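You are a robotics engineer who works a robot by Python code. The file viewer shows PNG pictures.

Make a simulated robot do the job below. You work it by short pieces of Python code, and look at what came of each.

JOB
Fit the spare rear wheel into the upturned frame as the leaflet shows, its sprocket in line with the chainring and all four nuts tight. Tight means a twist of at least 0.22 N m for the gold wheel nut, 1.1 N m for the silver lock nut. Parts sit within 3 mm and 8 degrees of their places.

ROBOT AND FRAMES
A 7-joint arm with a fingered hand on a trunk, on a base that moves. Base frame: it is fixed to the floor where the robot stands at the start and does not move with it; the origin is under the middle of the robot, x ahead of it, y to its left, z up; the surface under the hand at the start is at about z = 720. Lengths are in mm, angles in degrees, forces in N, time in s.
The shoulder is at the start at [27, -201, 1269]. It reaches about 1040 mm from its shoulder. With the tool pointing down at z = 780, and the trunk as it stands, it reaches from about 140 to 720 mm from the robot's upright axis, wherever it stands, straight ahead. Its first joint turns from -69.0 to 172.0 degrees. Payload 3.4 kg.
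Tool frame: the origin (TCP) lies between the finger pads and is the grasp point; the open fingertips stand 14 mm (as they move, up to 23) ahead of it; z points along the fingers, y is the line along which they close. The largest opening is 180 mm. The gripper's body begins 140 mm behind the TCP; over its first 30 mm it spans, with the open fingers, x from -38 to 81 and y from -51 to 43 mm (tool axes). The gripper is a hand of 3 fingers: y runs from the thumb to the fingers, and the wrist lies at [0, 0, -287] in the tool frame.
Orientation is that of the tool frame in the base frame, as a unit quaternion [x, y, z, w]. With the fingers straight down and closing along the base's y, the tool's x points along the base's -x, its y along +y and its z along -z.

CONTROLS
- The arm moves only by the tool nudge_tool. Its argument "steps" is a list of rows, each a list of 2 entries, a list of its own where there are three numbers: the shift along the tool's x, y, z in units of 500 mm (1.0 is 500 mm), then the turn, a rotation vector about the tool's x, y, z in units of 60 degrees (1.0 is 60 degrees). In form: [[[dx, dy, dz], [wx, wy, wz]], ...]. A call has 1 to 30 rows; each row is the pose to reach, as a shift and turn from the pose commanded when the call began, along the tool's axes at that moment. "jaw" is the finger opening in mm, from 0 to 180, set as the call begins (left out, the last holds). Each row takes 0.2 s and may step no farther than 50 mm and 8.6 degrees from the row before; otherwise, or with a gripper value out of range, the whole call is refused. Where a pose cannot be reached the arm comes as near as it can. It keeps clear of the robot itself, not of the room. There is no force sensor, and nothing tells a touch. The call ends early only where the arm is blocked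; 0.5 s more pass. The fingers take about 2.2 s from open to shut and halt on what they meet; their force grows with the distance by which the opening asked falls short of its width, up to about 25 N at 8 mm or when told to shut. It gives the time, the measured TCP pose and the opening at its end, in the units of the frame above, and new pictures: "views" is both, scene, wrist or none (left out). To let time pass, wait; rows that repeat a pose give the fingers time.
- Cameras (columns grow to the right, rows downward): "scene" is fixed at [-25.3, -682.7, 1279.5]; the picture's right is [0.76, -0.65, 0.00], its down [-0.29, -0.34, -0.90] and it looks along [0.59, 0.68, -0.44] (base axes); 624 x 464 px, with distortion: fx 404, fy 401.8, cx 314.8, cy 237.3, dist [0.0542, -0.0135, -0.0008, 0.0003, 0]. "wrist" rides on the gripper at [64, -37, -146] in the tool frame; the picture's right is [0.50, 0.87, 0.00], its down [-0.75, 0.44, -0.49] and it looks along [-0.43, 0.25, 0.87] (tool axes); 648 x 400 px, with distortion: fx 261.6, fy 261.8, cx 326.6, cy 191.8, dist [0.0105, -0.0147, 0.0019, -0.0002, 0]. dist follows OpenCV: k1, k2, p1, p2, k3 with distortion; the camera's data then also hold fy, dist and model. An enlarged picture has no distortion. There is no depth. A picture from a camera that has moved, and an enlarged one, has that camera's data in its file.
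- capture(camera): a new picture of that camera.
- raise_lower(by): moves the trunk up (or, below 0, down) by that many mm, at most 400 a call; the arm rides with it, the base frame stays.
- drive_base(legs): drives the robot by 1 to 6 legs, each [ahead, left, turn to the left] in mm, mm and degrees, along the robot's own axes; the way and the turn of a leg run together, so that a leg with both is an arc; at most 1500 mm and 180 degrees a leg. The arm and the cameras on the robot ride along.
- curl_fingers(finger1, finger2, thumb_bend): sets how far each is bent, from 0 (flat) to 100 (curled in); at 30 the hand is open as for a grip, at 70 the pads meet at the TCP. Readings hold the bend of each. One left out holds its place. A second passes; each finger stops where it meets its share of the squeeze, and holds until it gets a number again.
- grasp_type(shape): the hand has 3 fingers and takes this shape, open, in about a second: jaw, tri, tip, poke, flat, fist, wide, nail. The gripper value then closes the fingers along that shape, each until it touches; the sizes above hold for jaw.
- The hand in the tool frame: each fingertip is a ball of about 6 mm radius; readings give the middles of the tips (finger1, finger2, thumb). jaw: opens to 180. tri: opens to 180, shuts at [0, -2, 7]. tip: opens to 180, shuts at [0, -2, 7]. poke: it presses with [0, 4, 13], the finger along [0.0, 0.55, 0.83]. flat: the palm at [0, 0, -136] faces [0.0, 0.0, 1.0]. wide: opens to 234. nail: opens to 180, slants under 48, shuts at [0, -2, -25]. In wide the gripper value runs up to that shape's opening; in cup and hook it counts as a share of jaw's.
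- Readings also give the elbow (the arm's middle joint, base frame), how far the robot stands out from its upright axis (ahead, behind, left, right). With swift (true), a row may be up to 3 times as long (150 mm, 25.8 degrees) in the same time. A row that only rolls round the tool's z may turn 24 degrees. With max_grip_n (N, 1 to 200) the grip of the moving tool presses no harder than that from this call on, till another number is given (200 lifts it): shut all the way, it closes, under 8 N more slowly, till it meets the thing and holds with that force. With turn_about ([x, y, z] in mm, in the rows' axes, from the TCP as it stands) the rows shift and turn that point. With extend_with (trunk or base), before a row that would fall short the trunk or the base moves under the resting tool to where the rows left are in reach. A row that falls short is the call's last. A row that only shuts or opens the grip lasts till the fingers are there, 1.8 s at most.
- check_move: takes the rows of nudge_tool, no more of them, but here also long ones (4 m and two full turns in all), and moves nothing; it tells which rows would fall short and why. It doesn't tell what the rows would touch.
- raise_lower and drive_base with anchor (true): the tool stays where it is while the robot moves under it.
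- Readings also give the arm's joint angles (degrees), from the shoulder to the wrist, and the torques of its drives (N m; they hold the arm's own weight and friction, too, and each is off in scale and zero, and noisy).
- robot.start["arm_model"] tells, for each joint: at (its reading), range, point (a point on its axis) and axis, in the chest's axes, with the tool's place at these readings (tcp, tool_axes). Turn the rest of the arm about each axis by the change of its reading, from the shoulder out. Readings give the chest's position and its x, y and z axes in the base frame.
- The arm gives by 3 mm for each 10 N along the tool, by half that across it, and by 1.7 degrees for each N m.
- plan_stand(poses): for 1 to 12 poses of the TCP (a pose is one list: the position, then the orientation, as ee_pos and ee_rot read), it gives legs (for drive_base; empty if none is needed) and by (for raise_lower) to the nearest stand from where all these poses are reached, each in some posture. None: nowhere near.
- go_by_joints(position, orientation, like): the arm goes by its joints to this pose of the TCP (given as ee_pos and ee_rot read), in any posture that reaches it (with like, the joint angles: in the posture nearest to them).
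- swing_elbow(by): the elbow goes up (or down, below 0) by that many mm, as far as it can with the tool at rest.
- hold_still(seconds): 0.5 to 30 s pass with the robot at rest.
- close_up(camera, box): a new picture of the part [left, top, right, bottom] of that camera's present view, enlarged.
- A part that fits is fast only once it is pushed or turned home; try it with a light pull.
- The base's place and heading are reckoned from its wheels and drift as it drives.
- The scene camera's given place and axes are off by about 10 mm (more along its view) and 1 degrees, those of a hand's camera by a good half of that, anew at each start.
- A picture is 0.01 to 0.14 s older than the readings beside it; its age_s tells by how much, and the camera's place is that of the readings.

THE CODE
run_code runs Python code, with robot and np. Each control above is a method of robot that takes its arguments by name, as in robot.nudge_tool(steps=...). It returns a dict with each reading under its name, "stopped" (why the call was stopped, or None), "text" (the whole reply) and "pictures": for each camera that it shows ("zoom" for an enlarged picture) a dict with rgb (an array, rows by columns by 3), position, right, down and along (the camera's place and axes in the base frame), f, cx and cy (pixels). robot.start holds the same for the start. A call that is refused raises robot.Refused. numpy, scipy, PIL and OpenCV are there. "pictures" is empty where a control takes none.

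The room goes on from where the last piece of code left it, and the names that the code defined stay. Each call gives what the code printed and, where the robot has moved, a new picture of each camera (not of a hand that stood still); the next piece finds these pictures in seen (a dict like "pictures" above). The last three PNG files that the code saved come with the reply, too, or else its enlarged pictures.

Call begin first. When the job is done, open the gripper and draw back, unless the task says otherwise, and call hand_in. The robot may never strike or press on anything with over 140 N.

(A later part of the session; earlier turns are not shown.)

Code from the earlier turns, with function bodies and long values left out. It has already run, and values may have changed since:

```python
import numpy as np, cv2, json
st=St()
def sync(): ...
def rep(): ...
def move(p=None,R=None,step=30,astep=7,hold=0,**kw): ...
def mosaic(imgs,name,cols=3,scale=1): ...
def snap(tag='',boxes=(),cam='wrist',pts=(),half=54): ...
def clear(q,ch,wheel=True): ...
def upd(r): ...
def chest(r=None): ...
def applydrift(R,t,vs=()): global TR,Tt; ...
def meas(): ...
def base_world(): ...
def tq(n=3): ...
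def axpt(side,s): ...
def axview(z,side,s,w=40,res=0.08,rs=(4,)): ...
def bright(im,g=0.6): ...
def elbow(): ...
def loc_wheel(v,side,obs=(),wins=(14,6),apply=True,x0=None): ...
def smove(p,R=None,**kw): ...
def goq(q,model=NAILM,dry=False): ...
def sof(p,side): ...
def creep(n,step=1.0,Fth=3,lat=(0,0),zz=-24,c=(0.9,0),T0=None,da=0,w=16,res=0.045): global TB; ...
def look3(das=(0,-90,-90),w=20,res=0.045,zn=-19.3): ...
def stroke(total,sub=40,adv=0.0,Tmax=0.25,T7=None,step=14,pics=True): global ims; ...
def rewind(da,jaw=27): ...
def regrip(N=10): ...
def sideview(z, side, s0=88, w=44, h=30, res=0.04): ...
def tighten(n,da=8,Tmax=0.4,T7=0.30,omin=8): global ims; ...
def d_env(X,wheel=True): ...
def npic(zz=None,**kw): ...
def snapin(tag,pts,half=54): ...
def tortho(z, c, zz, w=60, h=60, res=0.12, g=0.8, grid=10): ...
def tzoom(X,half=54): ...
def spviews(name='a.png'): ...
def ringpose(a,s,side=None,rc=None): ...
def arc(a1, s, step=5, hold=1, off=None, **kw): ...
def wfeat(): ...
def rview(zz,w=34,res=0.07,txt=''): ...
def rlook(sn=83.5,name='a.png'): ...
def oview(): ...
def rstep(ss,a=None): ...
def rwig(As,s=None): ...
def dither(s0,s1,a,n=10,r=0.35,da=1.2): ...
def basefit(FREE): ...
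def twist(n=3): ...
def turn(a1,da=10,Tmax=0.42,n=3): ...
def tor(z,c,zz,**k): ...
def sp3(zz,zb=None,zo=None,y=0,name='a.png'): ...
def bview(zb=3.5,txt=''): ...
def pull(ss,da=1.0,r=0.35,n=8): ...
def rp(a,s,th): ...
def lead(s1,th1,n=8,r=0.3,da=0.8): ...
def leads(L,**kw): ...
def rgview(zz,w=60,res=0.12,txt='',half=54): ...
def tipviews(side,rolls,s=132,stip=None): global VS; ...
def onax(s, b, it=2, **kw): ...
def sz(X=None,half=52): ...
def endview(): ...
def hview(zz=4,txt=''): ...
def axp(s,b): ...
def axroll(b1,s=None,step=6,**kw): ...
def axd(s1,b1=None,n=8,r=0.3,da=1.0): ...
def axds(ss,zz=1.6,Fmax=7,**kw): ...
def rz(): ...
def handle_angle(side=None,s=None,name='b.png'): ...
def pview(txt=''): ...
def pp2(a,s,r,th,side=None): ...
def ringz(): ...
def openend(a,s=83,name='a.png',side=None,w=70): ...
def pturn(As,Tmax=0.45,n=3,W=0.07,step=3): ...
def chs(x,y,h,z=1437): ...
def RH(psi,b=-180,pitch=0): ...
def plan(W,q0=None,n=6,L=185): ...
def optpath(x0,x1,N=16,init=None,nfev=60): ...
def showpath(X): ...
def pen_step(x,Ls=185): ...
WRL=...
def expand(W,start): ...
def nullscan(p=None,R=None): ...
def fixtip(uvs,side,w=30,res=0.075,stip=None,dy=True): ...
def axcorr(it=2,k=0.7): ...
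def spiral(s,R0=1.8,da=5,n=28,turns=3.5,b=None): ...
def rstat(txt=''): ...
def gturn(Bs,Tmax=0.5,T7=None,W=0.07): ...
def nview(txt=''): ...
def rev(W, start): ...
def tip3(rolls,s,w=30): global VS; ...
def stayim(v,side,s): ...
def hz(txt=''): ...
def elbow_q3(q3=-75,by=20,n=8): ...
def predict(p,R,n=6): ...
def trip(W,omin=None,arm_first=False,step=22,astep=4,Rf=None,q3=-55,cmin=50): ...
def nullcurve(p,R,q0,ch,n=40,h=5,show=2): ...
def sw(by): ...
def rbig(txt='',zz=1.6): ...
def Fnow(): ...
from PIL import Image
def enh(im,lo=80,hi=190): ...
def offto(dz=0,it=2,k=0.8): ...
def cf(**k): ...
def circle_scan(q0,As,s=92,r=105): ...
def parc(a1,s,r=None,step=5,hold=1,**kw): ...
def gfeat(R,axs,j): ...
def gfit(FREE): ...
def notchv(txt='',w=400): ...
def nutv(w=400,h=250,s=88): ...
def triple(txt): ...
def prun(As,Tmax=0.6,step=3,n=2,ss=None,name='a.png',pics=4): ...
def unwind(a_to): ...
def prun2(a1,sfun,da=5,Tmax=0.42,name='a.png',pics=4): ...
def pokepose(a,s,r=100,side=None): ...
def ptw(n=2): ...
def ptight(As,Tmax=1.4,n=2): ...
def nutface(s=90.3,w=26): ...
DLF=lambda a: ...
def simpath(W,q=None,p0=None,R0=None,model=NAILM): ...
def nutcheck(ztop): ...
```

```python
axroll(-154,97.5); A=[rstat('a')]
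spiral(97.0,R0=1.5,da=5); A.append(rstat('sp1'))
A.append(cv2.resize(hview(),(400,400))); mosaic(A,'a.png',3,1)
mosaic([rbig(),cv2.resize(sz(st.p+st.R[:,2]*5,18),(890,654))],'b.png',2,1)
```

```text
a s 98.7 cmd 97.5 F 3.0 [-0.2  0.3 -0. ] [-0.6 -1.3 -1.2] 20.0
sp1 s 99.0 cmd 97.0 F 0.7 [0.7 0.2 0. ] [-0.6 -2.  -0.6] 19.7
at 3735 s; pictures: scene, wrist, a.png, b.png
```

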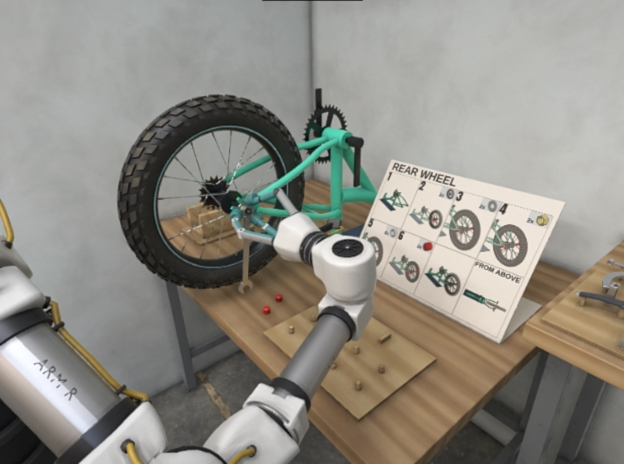

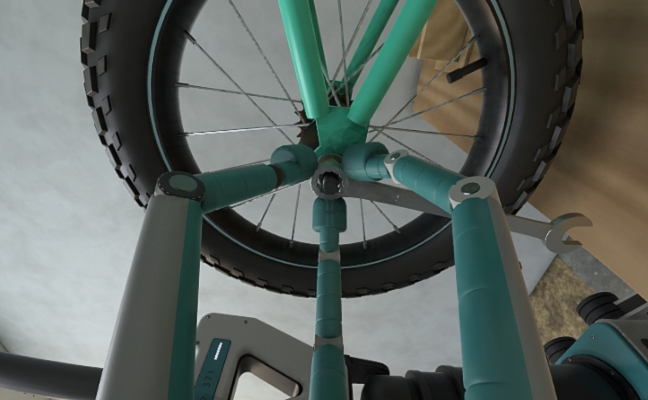

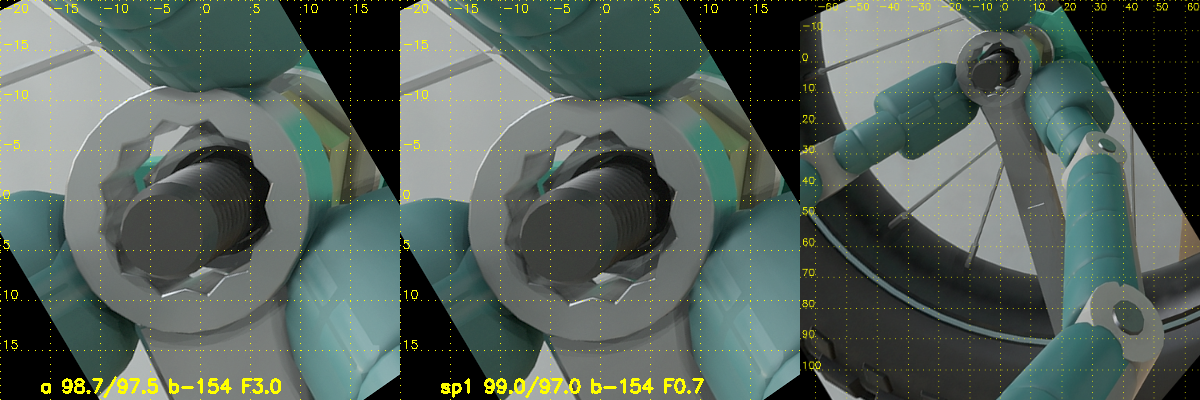

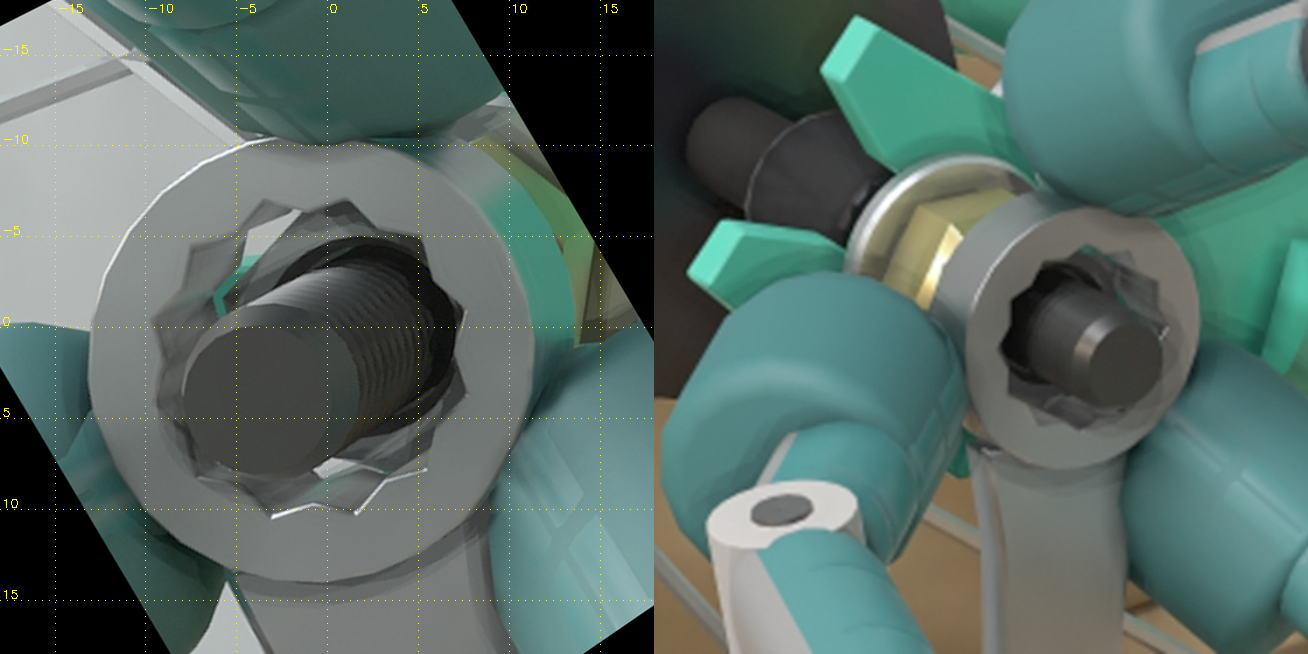

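```python
spiral(95.0,R0=0.9,da=4,n=20,turns=2.5); A=[rstat('sp2')]
if Fnow()<2.5:
    spiral(93.0,R0=0.6,da=2,n=14,turns=2); A.append(rstat('sp3'))
A.append(cv2.resize(hview(),(400,400))); mosaic(A,'a.png',3,1)
mosaic([rbig(),cv2.resize(sz(st.p+st.R[:,2]*5,18),(890,654))],'b.png',2,1)
```

```text
sp2 s 96.1 cmd 95.0 F 0.8 [0.2 0.1 0. ] [-0.4 -1.2 -1.5] 19.7
sp3 s 93.8 cmd 93.0 F 2.0 [0.4 0.4 0. ] [-0.1 -0.9 -0.5] 20.1
at 3744 s; pictures: scene, wrist, a.png, b.png
```

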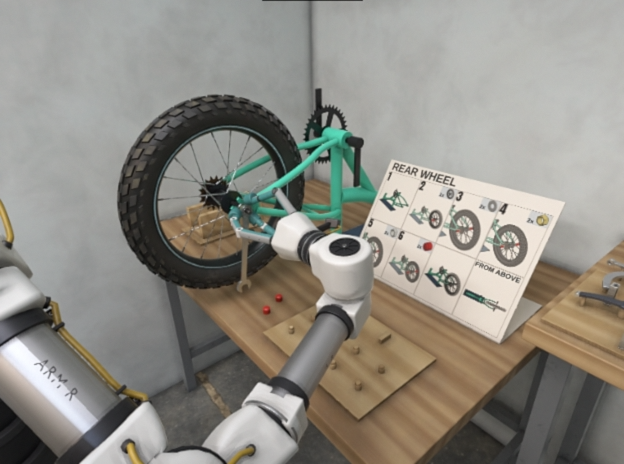

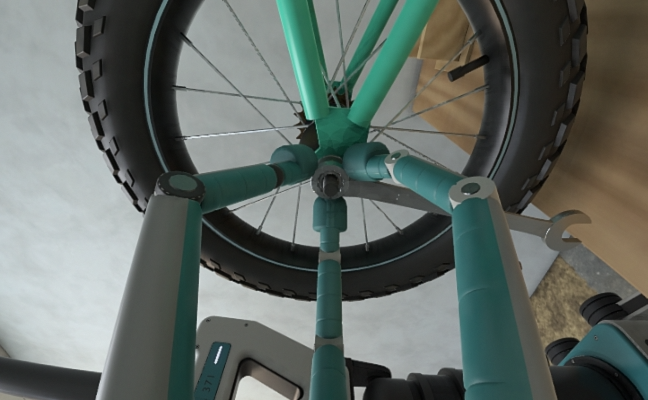

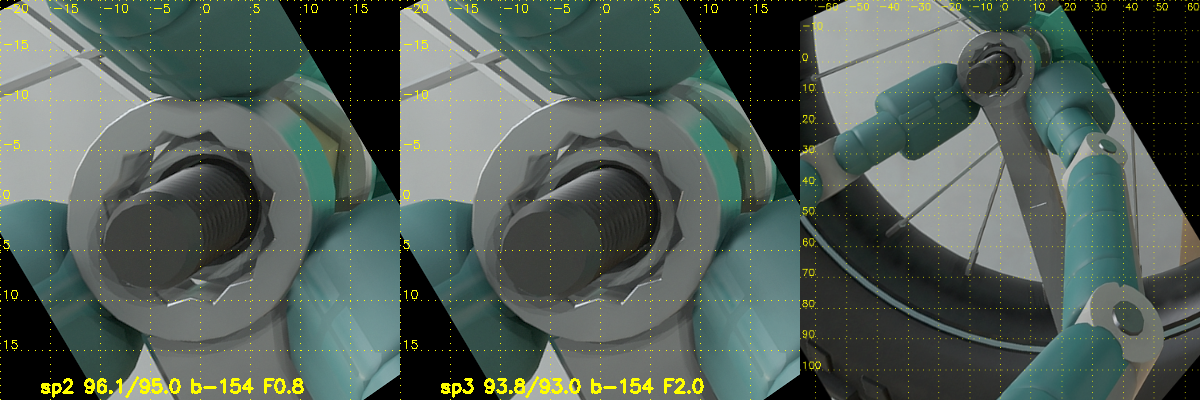

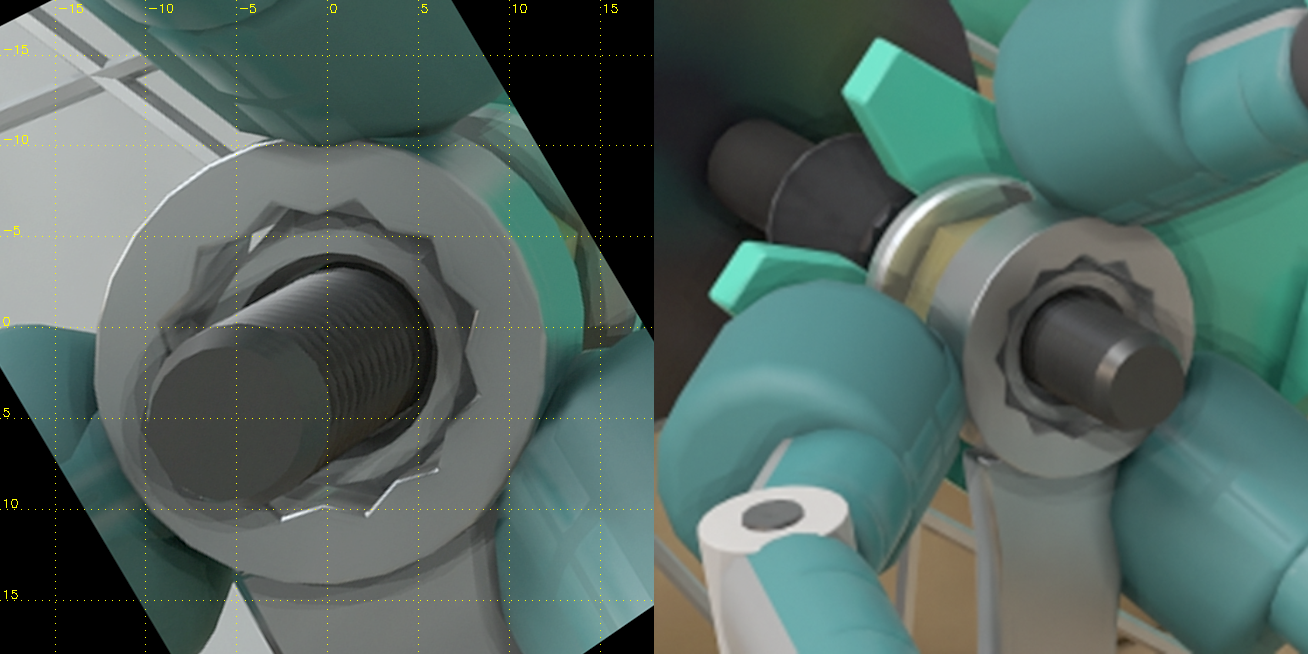

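```python
spiral(91.0,R0=0.5,da=1.5,n=12,turns=2); A=[rstat('sp4')]; s1=sof(meas()[0],-1)
move(jaw=32,max_grip_n=10,hold=4,verbose=False); A.append(rstat('open'))
RC=np.zeros(3); axroll(-157,93.2,step=3); A.append(rstat('moved')); mosaic(A,'a.png',3,1)
mosaic([rbig(),cv2.resize(hview(),(654,654))],'b.png',2,1)
```

```text
sp4 s 92.4 cmd 91.0 F 1.5 [-0.1  0.3  0. ] [-0.7 -1.5 -0.6] 19.5
open s 92.4 cmd 91.0 F 0.4 [-0.2 -0.  -0. ] [-1.  -1.5 -0.5] 31.7
moved s 93.6 cmd 93.2 F 0.3 [-0.3 -0.  -0.1] [-0.9 -0.5 -1.3] 31.7
at 3751 s; pictures: scene, wrist, a.png, b.png
```

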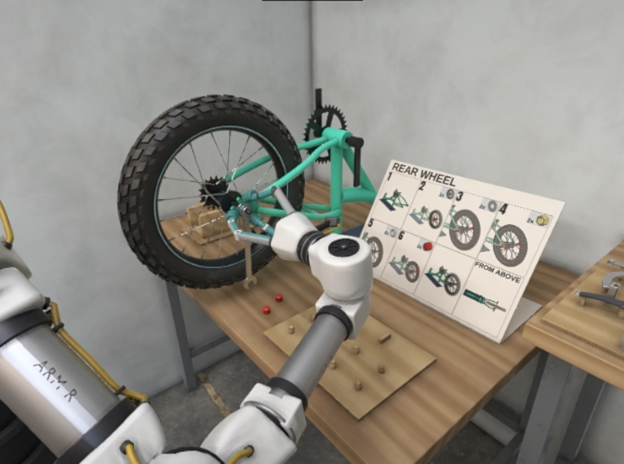

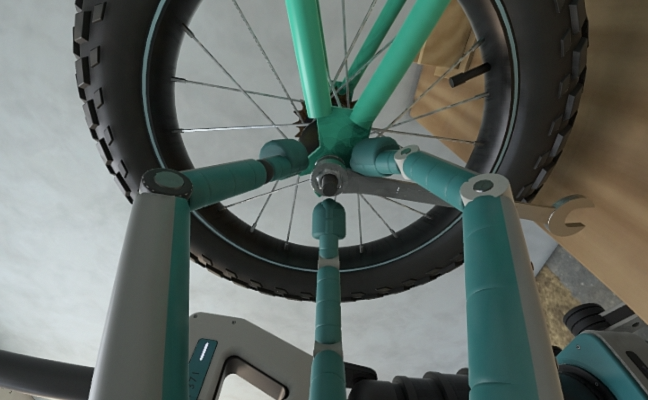

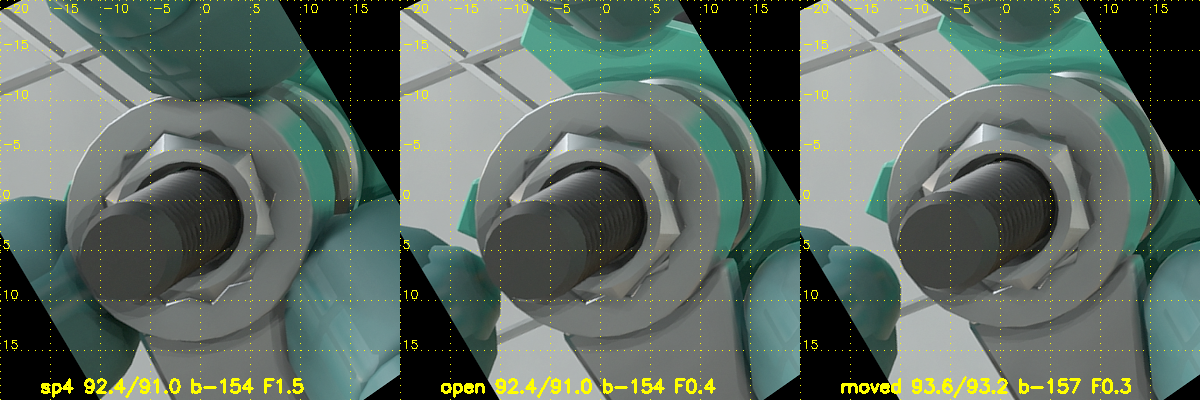

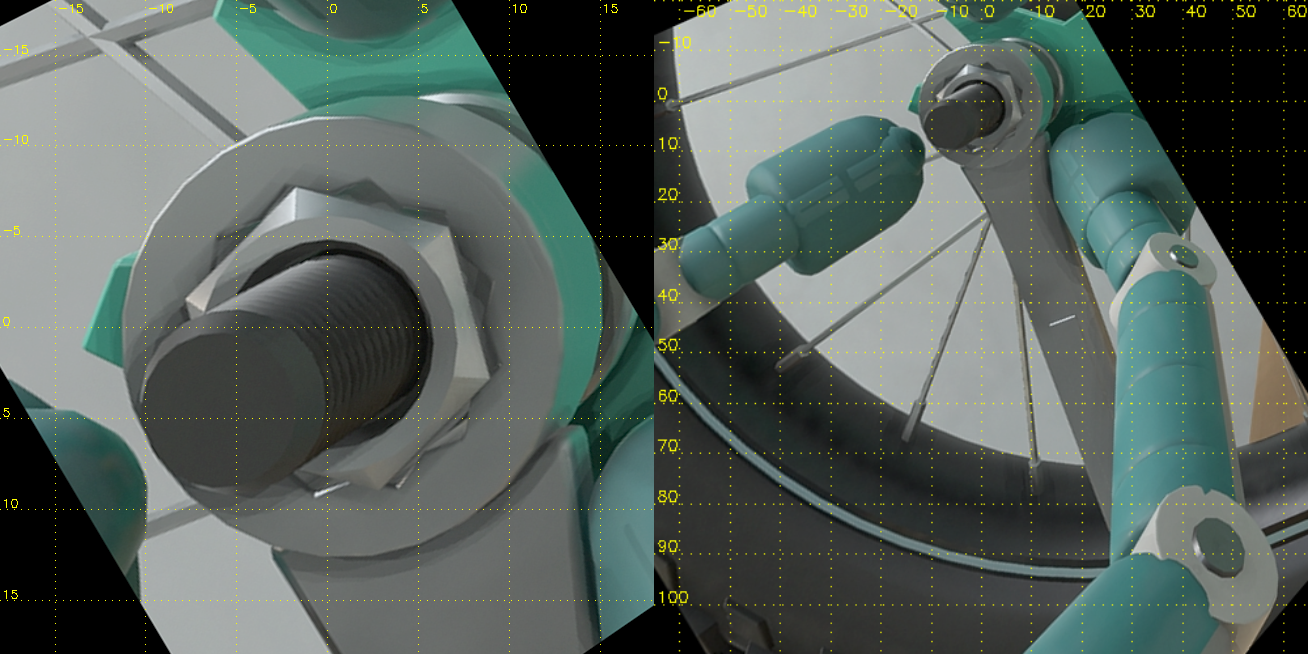

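```python
axroll(-163,93.2,step=3); print(sof(meas()[0],-1)); TB=tq(3); a=rbig('30')
move(jaw=0,max_grip_n=10,hold=8,verbose=False); b=rbig('shut'); print(st.r['fingertips'],st.r['opening'],Fnow(),sof(meas()[0],-1))
mosaic([a,b,cv2.resize(hview(),(654,654))],'a.png',3,0.8); Image.fromarray(sz(st.p+st.R[:,2]*5,18)).save('b.png')
```

```text
93.58352095935469
[[14.2, 7.4, 7.2], [-14.3, 8.0, 7.0], [0.0, -14.8, 6.6]] 20.0 -0.24793692352316024 93.26283251617988
at 3756 s; pictures: scene, wrist, a.png, b.png
```

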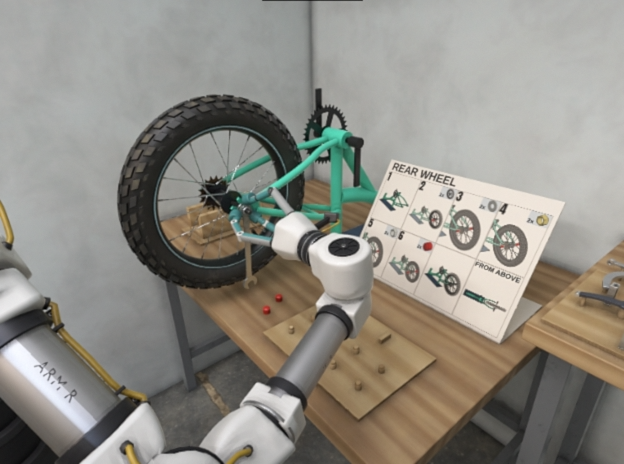

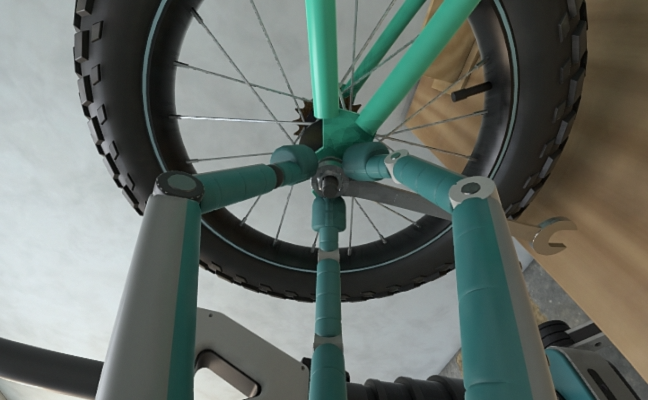

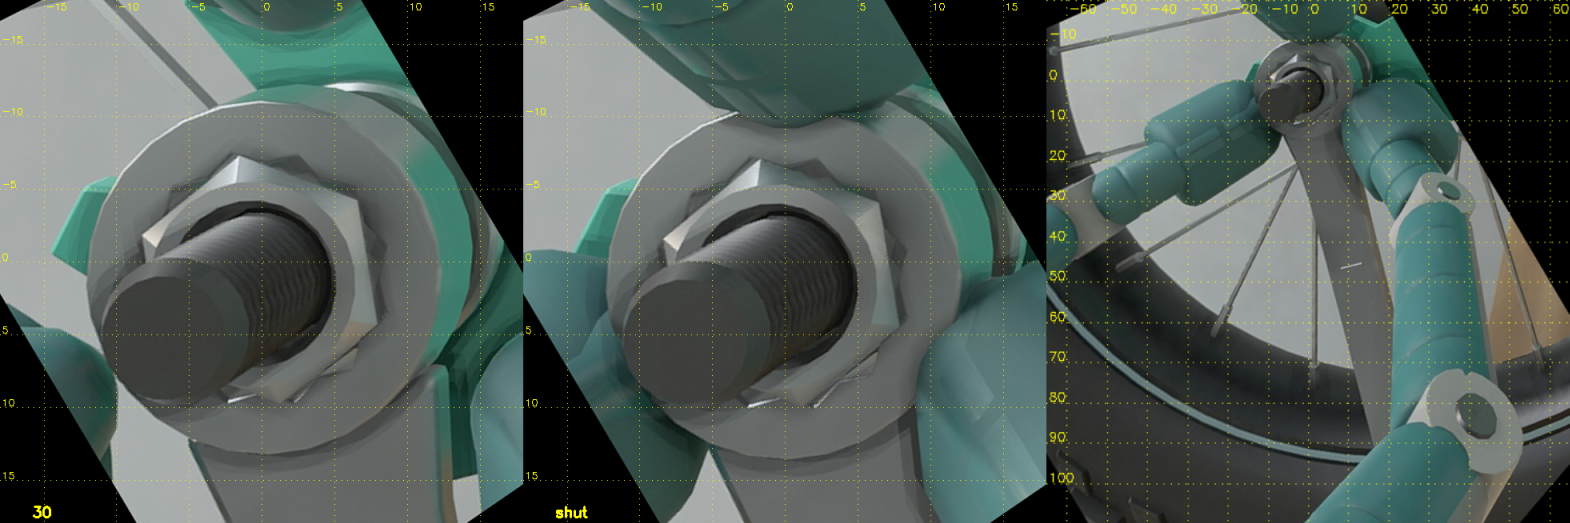

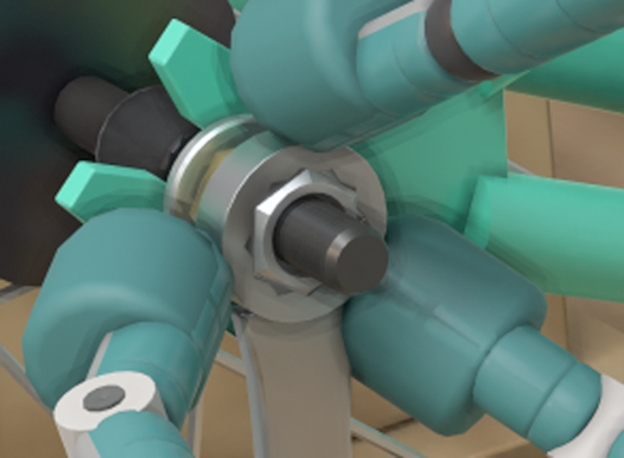

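```python
axds([(94.5,-158),(97,-157),(99.5,-157),(102,-157),(106,-158)])
axroll(-163,120,step=4); axroll(-165,150,step=4); print(st.r['opening'])
v=snap('n',pts=[axpt(-1,84)],half=26)
mosaic([cv2.resize(bright(v['z'][0]['rgb'],0.7),(745,458)),sz(axpt(-1,86),14)],'b.png',2,1)
```

```text
96.4 F 0.2 [0.2 0.3 0.1] [[14.2, 7.4, 7.2], [-12.8, 9.6, 6.7], [0.3, -15.1, 6.0]] 20.6 [ 0.3 -2.  -0.6]
99.4 F -1.3 [0.2 0.1 0.1] [[14.2, 7.4, 7.2], [-13.9, 7.7, 7.2], [-0.4, -15.3, 6.6]] 20.6 [-0.2 -2.5 -0.8]
100.3 F -0.5 [ 0.2  0.3 -0. ] [[14.0, 7.0, 7.0], [-13.9, 7.7, 7.2], [-0.4, -15.3, 6.6]] 21.0 [-0.  -0.9 -1.6]
103.2 F -1.0 [ 0.2 -0.1  0.1] [[14.0, 7.0, 7.0], [-13.9, 7.7, 7.2], [-0.4, -15.3, 6.6]] 19.5 [ 0.5 -1.3 -0.1]
107.3 F -1.4 [ 0.2 -0.1  0. ] [[14.0, 7.0, 7.0], [-13.9, 7.7, 7.2], [-0.4, -15.3, 6.6]] 19.5 [-0.6 -1.4 -0.9]
19.9
at 3769 s; pictures: scene, wrist, a.png, b.png
```

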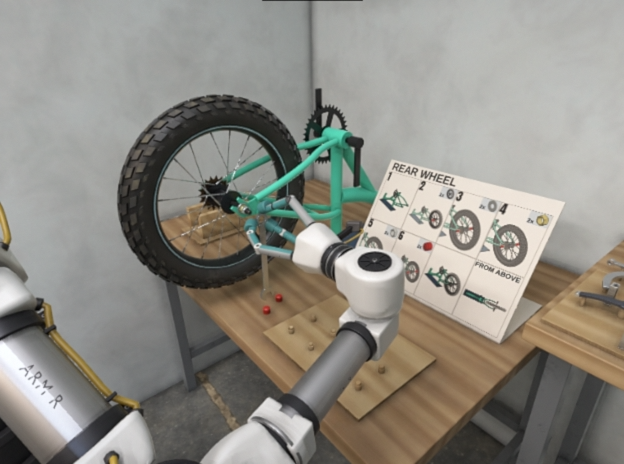

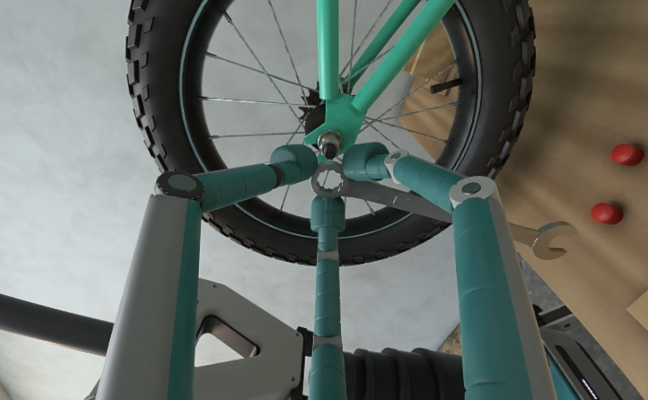

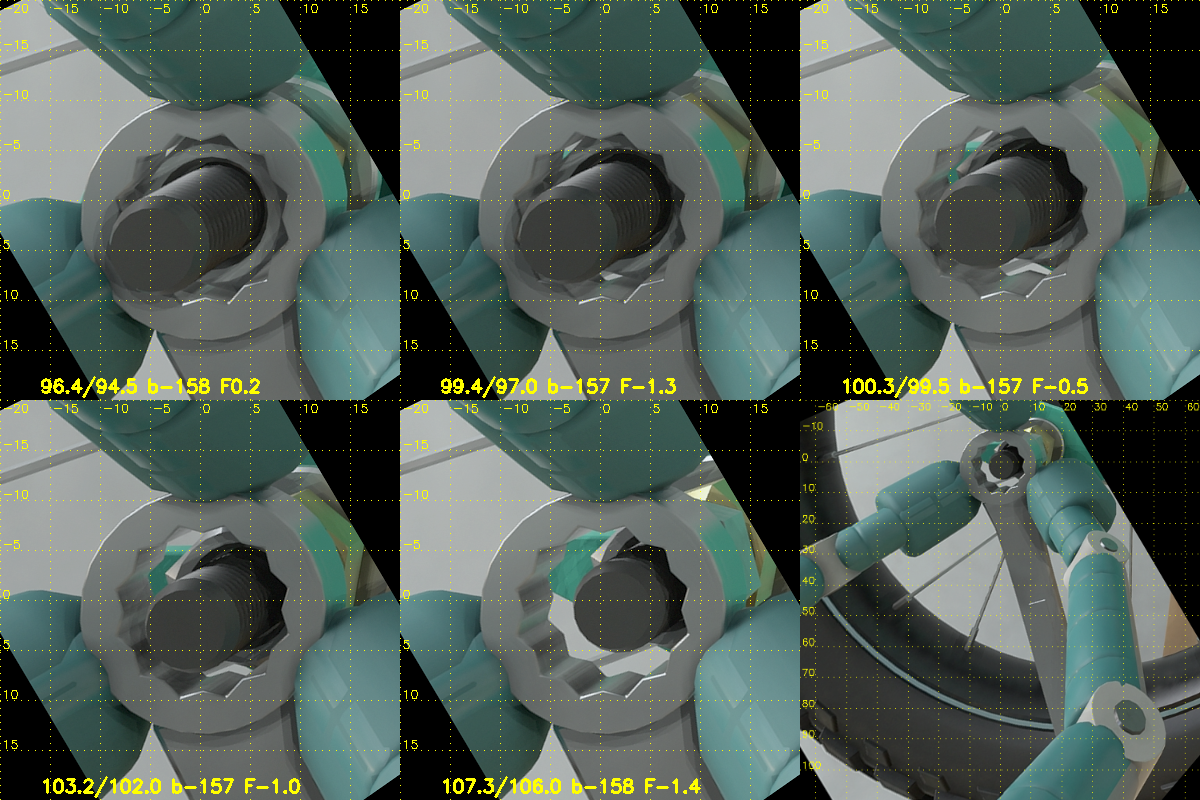

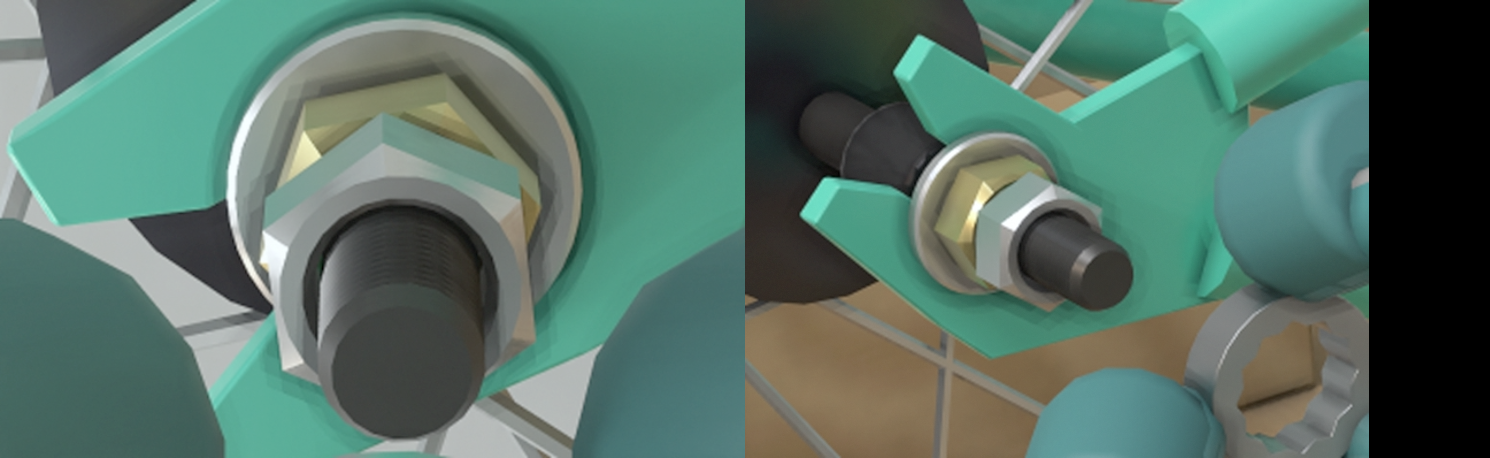

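```python
smove([354,-82,975],RH(90,-166),step=8,astep=3); elbow_q3(-52,by=20,n=10); print(st.r['opening'])
upd(robot.raise_lower(by=290)); sync(); rep(); print(clear(st.q,chest()),elbow(),st.r['opening'])
trip(WRL[:4],omin=17,step=18,astep=3,Rf=lambda w:RH(w[6],-166))
Image.fromarray(hview()).save('a.png')
```

```text
t=3770 p [355.5 -84.5 973.6] err [ 1.5 -2.5 -1.4] werr [0.09, 0.71, -0.16] open 19.9 q [ 24.2  48.5 -17.5  93.8 -40.8  77.  -69.5]
  clear 102 (2, 'scam') elbow [   6. -425.  897.]
  elbow [  13. -488. 1016.] [ 44.  68. -57.  99. -14.  65. -92.] 60
21.5
t=3779 p [ 353.4  -84.3 1263.6] err [0. 0. 0.] werr [0.0, 0.0, 0.0] open 20.3 q [ 28.1  53.  -33.9  87.7 -32.   73.9 -77.1]
(np.float64(92.36032221773232), (2, 'scam')) [   3.  -437.4 1228.7] 20.3
  elbow [   8. -471. 1297.] [ 43.  63. -61.  91. -15.  67. -90.] 71
base [-146   68   -2] [ 354  -84 1265] [ 43  63 -61  91 -15  67 -90] clr 71 (2, 'scam') open 20.6
arm [-146   68   -2] [ 301  -60 1339] [ 50  65 -61  98 -15  72 -82] clr 73 (2, 'scam') open 20.4
base [-170   82   10] [ 298  -60 1340] [ 38  83 -56 102  -4  72 -93] clr 79 (2, 'scam') open 20.9
arm [-170   82   10] [ 232  -31 1366] [ 43  78 -55 104 -10  81 -84] clr 96 (2, 'scam') open 20.9
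base [-188  101   24] [ 232  -33 1365] [  34  104  -64  108    5   86 -107] clr 228 (2, 'scam') open 20.8
arm [-188  101   24] [ 185   22 1369] [ 37  86 -53 107  -9  92 -90] clr 184 (2, 'scam') open 20.7
  elbow [ 115. -400. 1403.] [ 43.  86. -60. 106.  -9.  92. -91.] 184
base [-196  128   40] [ 183   22 1368] [  38  116  -78  112    1   98 -117] clr 184 (4, 'wheel') open 19.2
arm [-196  128   40] [ 180  140 1357] [ 42  84 -59 104 -11  97 -92] clr 116 (4, 'wheel') open 19.2
at 3806 s; pictures: scene, wrist, a.png
```

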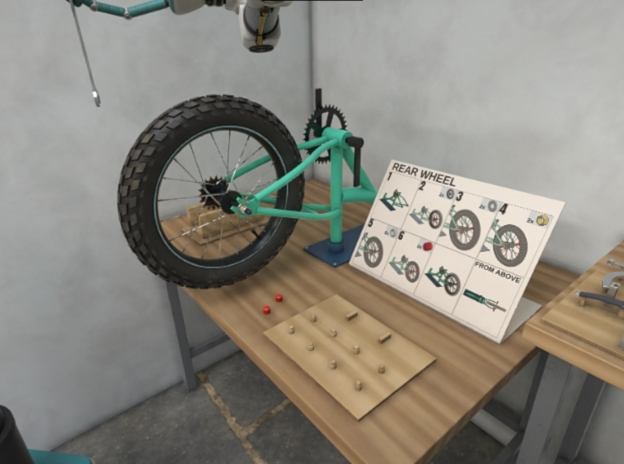

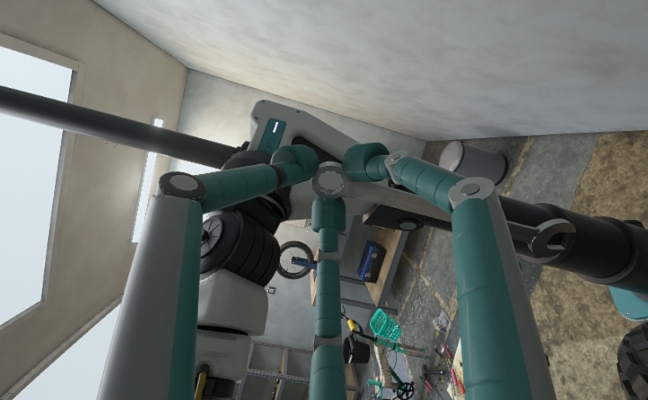

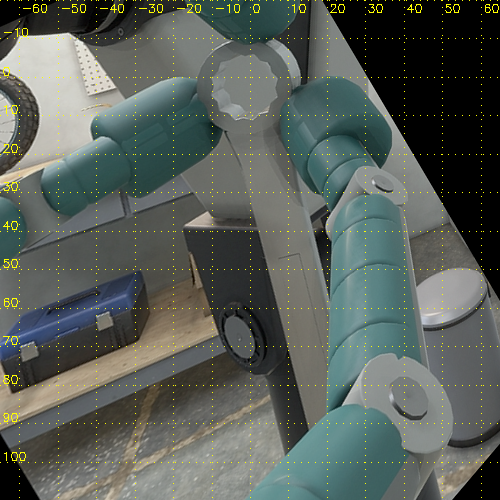

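```python
Rf=lambda w:RH(w[6],max(w[7],-166))
trip(WRL[4:7],omin=17,step=18,astep=3,Rf=Rf)
trip([(-160,207,90,205,240,1035,228,-164)],omin=17,step=18,astep=3)
trip([(-144,216,98,205,240,1035,228,-164)],omin=17,step=18,astep=3)
elbow_q3(-96,by=7,n=4)
trip([(-144,216,98,255,222,1000,253,-163)],omin=17,step=18,astep=3)
SIDE=1; STL=102.8
v=snap('L'); print(loc_wheel(v,1,wins=(20,10,6))); print(base_world(),st.p,clear(st.q,chest()))
```

```text
base [-184  153   56] [ 181  140 1356] [  36  116  -78  115   -3   99 -120] clr 119 (4, 'wheel') open 19.4
arm [-184  153   56] [ 172  249 1286] [  37   84  -65  102  -15   97 -102] clr 88 (3, 'wheel') open 19.6
base [-175  172   67] [ 172  248 1287] [  29  106  -76  111   -8   95 -123] clr 110 (4, 'wheel') open 19.4
arm [-175  172   67] [ 166  278 1173] [  29   82  -72   94  -22  100 -119] clr 63 (3, 'wheel') open 19.4
base [-171  192   80] [ 164  277 1173] [  18  100  -82  102  -14   94 -141] clr 122 (3, 'wheel') open 19.0
arm [-170  192   80] [ 177  265 1092] [  20   84  -79   86  -29  104 -138] clr 87 (2, 'wheel') open 19.0
base [-161  206   90] [ 182  264 1091] [   9   93  -86   93  -21   95 -154] clr 111 (4, 'frame') open 19.0
arm [-161  206   90] [ 200  241 1035] [  16   80  -81   82  -47  107 -144] clr 114 (2, 'wheel') open 19.9
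base [-145  215   98] [ 193  238 1037] [   8   85  -84   88  -40   96 -152] clr 126 (3, 'wall') open 19.2
arm [-145  215   98] [ 210  243 1035] [   8   85  -84   86  -40   98 -154] clr 121 (3, 'wall') open 19.8
  elbow [ 426.  329. 1373.] [  14.   85.  -91.   85.  -39.   98. -154.] 122
base [-145  215   98] [ 211  242 1034] [  14   85  -91   85  -39   98 -154] clr 122 (3, 'wall') open 20.0
arm [-145  215   98] [ 255  221 1001] [  24   76  -95   82  -62  105 -149] clr 82 (3, 'wall') open 20.0
loc_wheel [-3.21, 13.68, 0.99, -0.21] 129 med 0.05 []
[-3.2 13.7  1.  -0.2]
(np.float64(-148.8790456641141), np.float64(219.87827074877296), np.float64(99.01879586523349)) [ 251.3  232.8 1000.9] (np.float64(68.60488686741269), (3, 'wall'))
at 3839 s; pictures: scene, wrist
```

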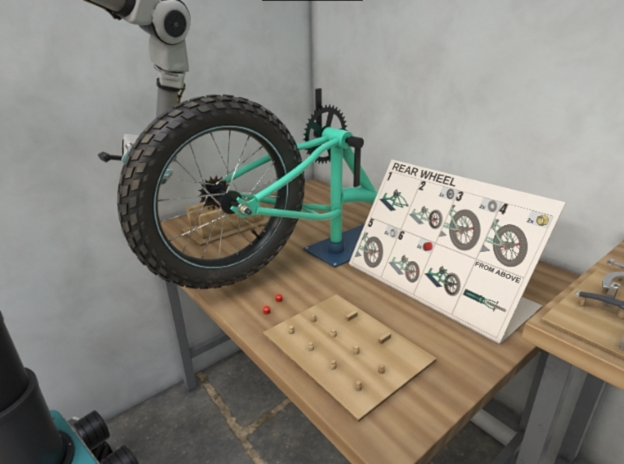

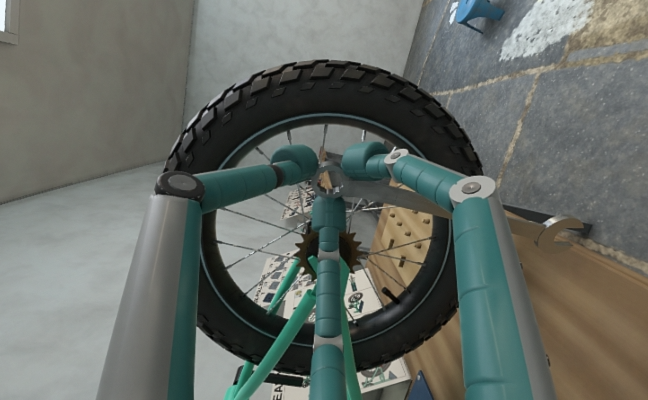

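```python
RC=np.zeros(3); st.off=np.array([1.,-1.,-0.6])
p,R=axp(150,-163); print(predict(p,R)); smove(p,R,step=12,astep=3,hold=1); st.s,st.b=150,-163
VS=[]
for b,s in ((-140,150),(-163,150)):
    axroll(b,s,step=5); VS.append(snap('tip',pts=[axpt(SIDE,95)],half=32))
print(st.r['fingertips'],st.r['opening'],st.q.round(0))
mosaic([bright(axview(v['zc'][0],SIDE,STL+2,w=30,res=0.075),0.6) for v in VS]+[bright(axview(v['zc'][0],SIDE,94.3,w=30,res=0.075,rs=(7,)),0.6) for v in VS],'a.png',2,1)
mosaic([rbig(),cv2.resize(hview(),(654,654))],'b.png',2,1)
```

```text
((np.float64(60.67275533436725), (3, 'wall')), array([  26.4,   72.3,  -97.4,   68.4,  -78.6,  110.1, -163.4]), np.float64(0.0007871135227106177))
t=3842 p [359.4 225.6 970. ] err [-1.1 -0.6  1.2] werr [-0.14, -0.41, 0.25] open 20.0 q [  25.4   72.9  -96.    70.   -79.   110.  -161.9]
  clear 65 (3, 'wall') elbow [ 392.  382. 1306.]
[[14.2, 8.0, 7.1], [-14.3, 7.9, 7.2], [-0.5, -14.1, 7.0]] 20.3 [  25.   73.  -95.   70.  -79.  110. -162.]
at 3845 s; pictures: scene, wrist, a.png, b.png
```

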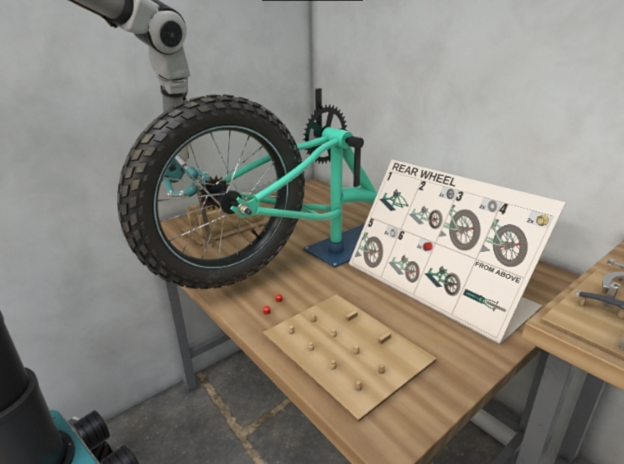

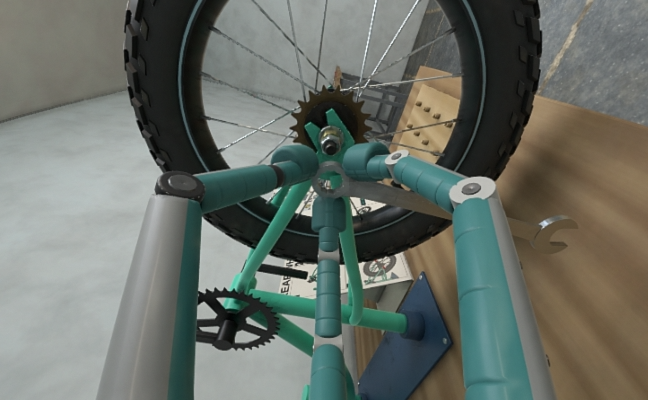

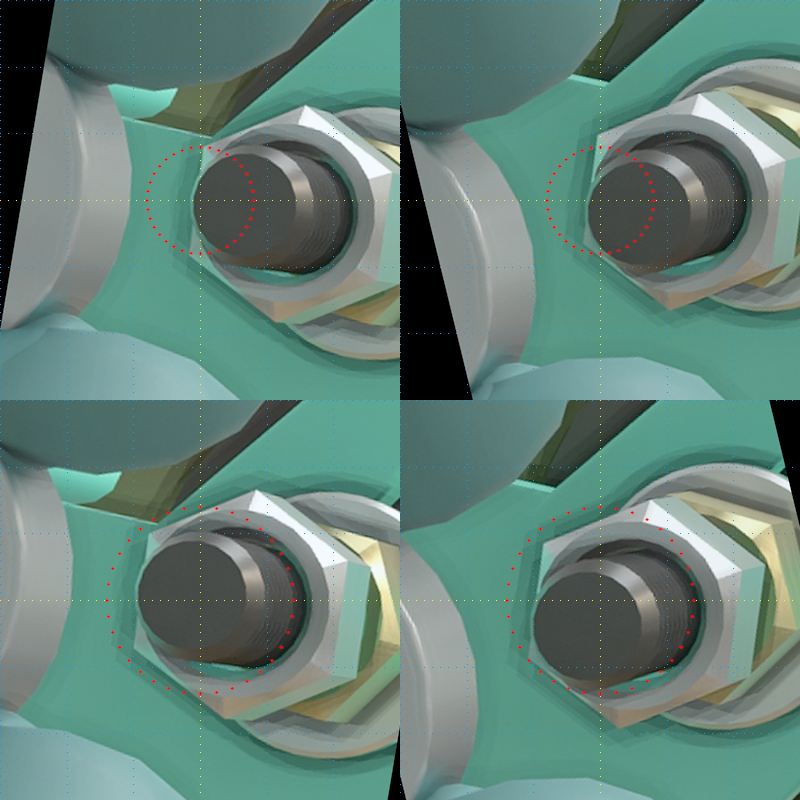

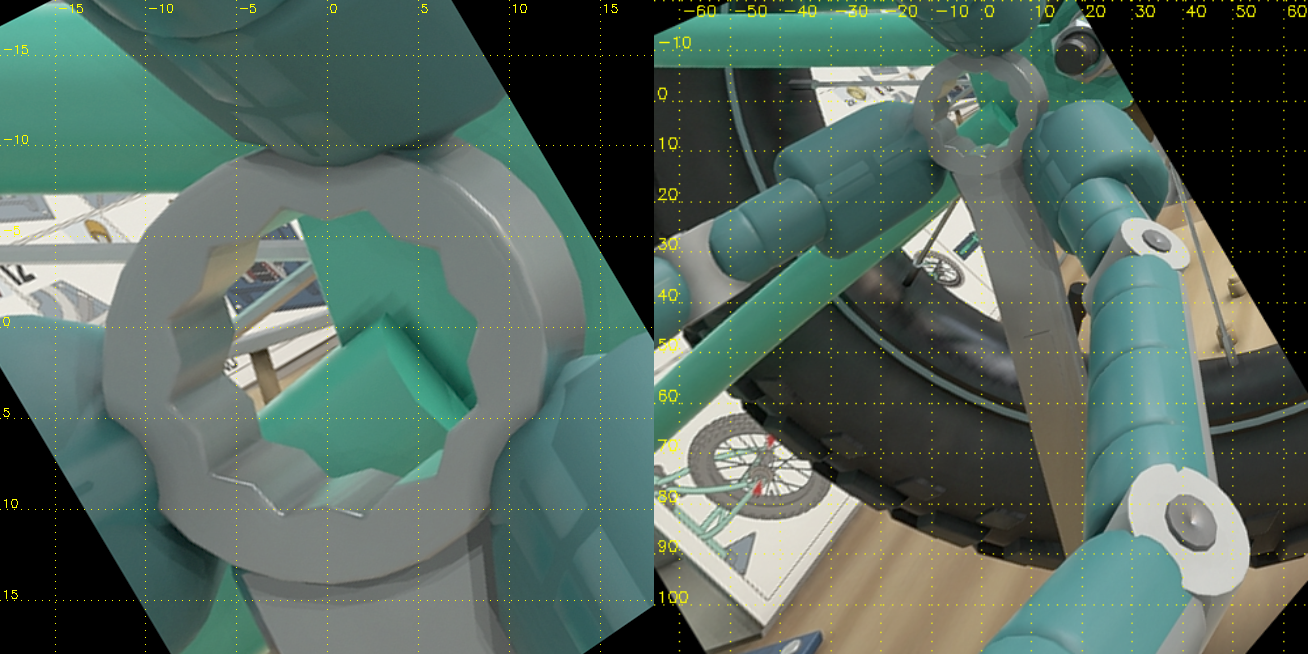

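```python
applydrift(np.eye(3),np.array([2.8,0,0.]),VS); RC=np.array([-0.5,1.2,0])
axroll(-161,122,step=5); axcorr(2,0.8)
axroll(-161,117); TB=tq(3); A=[rstat('a')]
axroll(-161,112); A.append(rstat('b')); axroll(-161,107.3); A.append(rstat('c'))
mosaic(A,'a.png',3,1); mosaic([rbig(),cv2.resize(hview(),(654,654))],'b.png',2,1)
```

```text
err [ 0.9 -1.  -0.6] off [ 0.3  0.9 -0.3]
a s 116.7 cmd 117 F -0.2 [ 0.  0. -0.] [-0.3 -1.1  0.5] 19.1
b s 112.7 cmd 112 F 0.2 [-0. -0.  0.] [-0.8 -0.1  0.3] 21.4
c s 106.9 cmd 107.3 F 0.8 [-0. -0. -0.] [-0.1 -1.2  0.5] 20.6
at 3853 s; pictures: scene, wrist, a.png, b.png
```

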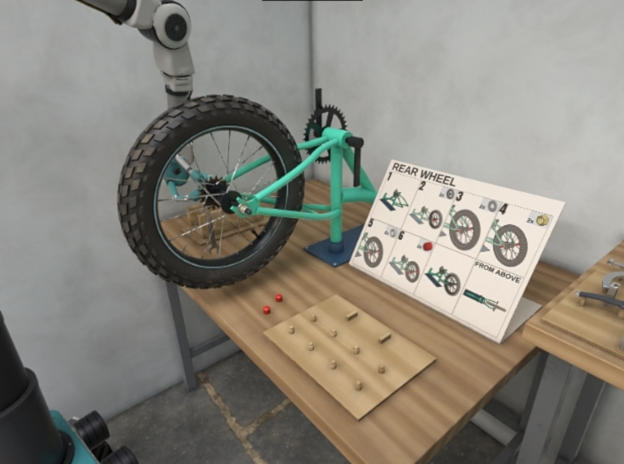

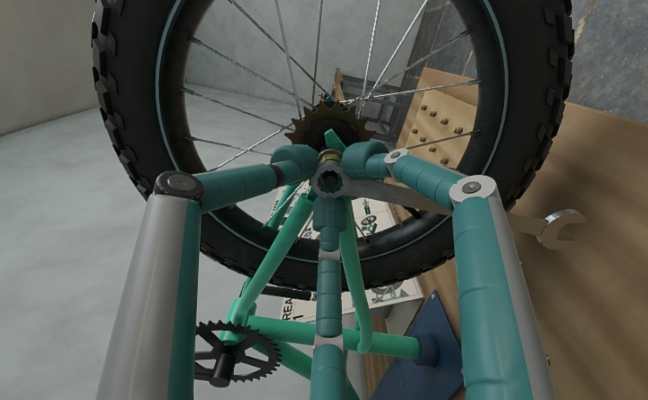

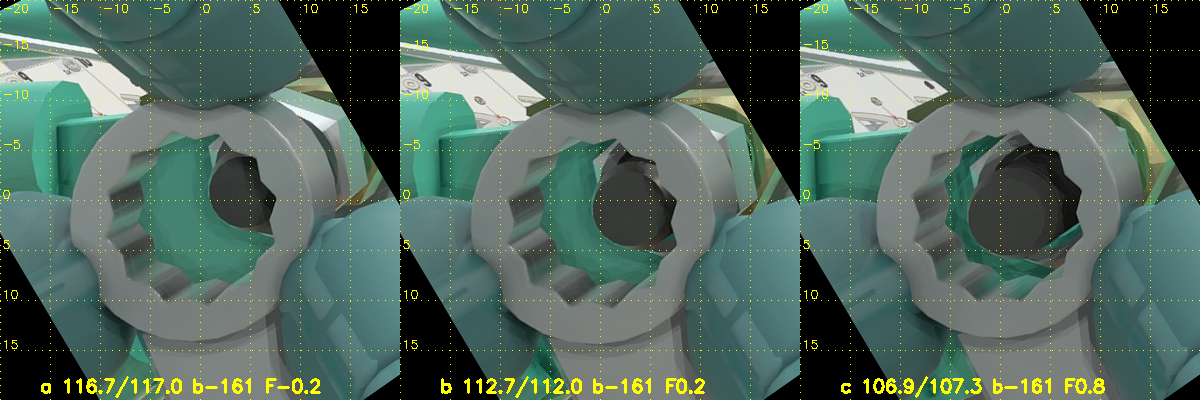

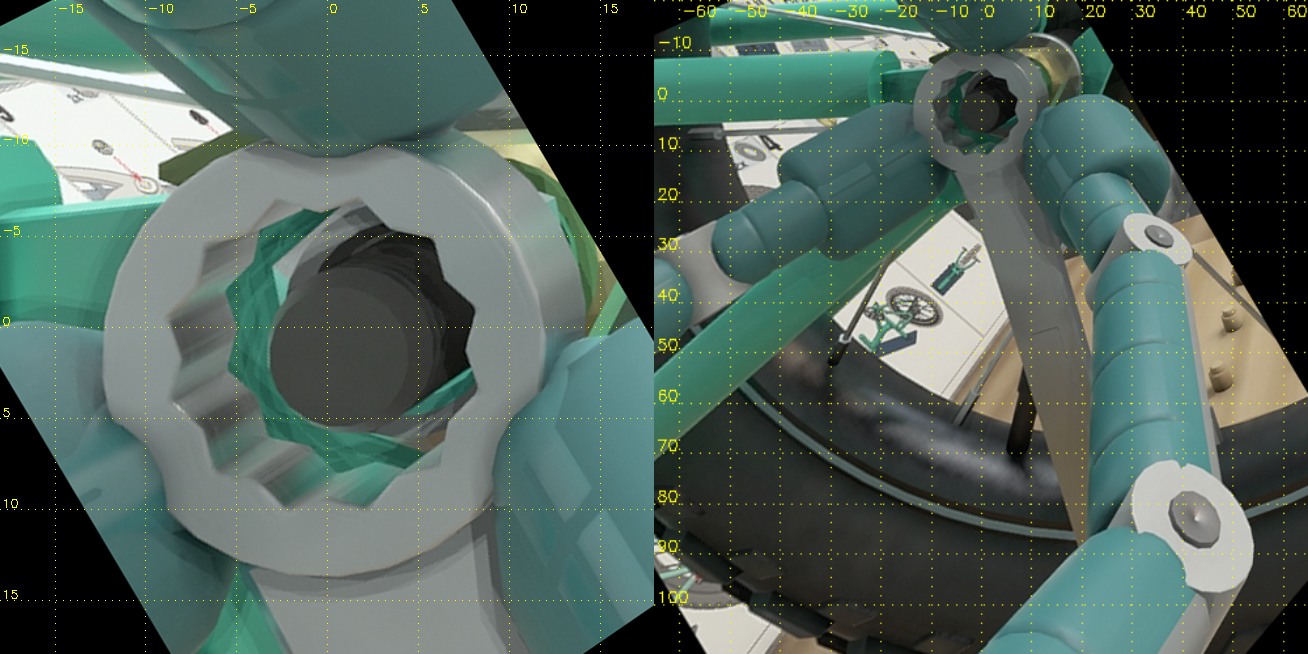

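```python
RC=np.array([-1.2,1.2,0]); axroll(-160,107); TB=tq(3)
axds([105.5,(104,-159.5),(102.5,-158.5),(101,-158),(99.5,-157.5)],Fmax=4.5)
```

```text
104.7 F 1.0 [ 0.  -0.1  0. ] [[13.4, 7.9, 5.7], [-13.6, 7.7, 6.8], [-0.1, -14.4, 7.1]] 21.1 [-0.5 -1.6  0.3]
104.0 F 1.0 [-0.1 -0.1  0. ] [[14.0, 8.0, 7.1], [-13.2, 8.9, 6.8], [-0.1, -14.4, 7.1]] 20.5 [-0.6 -0.8  0.9]
105.0 F 2.1 [-0.   0.2 -0. ] [[14.0, 8.0, 7.1], [-13.2, 8.9, 6.8], [0.7, -13.6, 6.4]] 19.4 [-0.3  1.7 -0.4]
104.5 F 4.4 [-0.1  0.3  0. ] [[14.0, 8.0, 7.1], [-13.2, 8.9, 6.8], [0.7, -13.6, 6.4]] 20.2 [-0.5  2.7 -0.5]
102.8 F 7.5 [-0.4  0.3 -0. ] [[14.0, 8.0, 7.1], [-14.6, 9.2, 5.9], [0.0, -14.3, 6.2]] 21.5 [-0.9  2.5  0.2]
at 3866 s; pictures: scene, wrist, a.png
```

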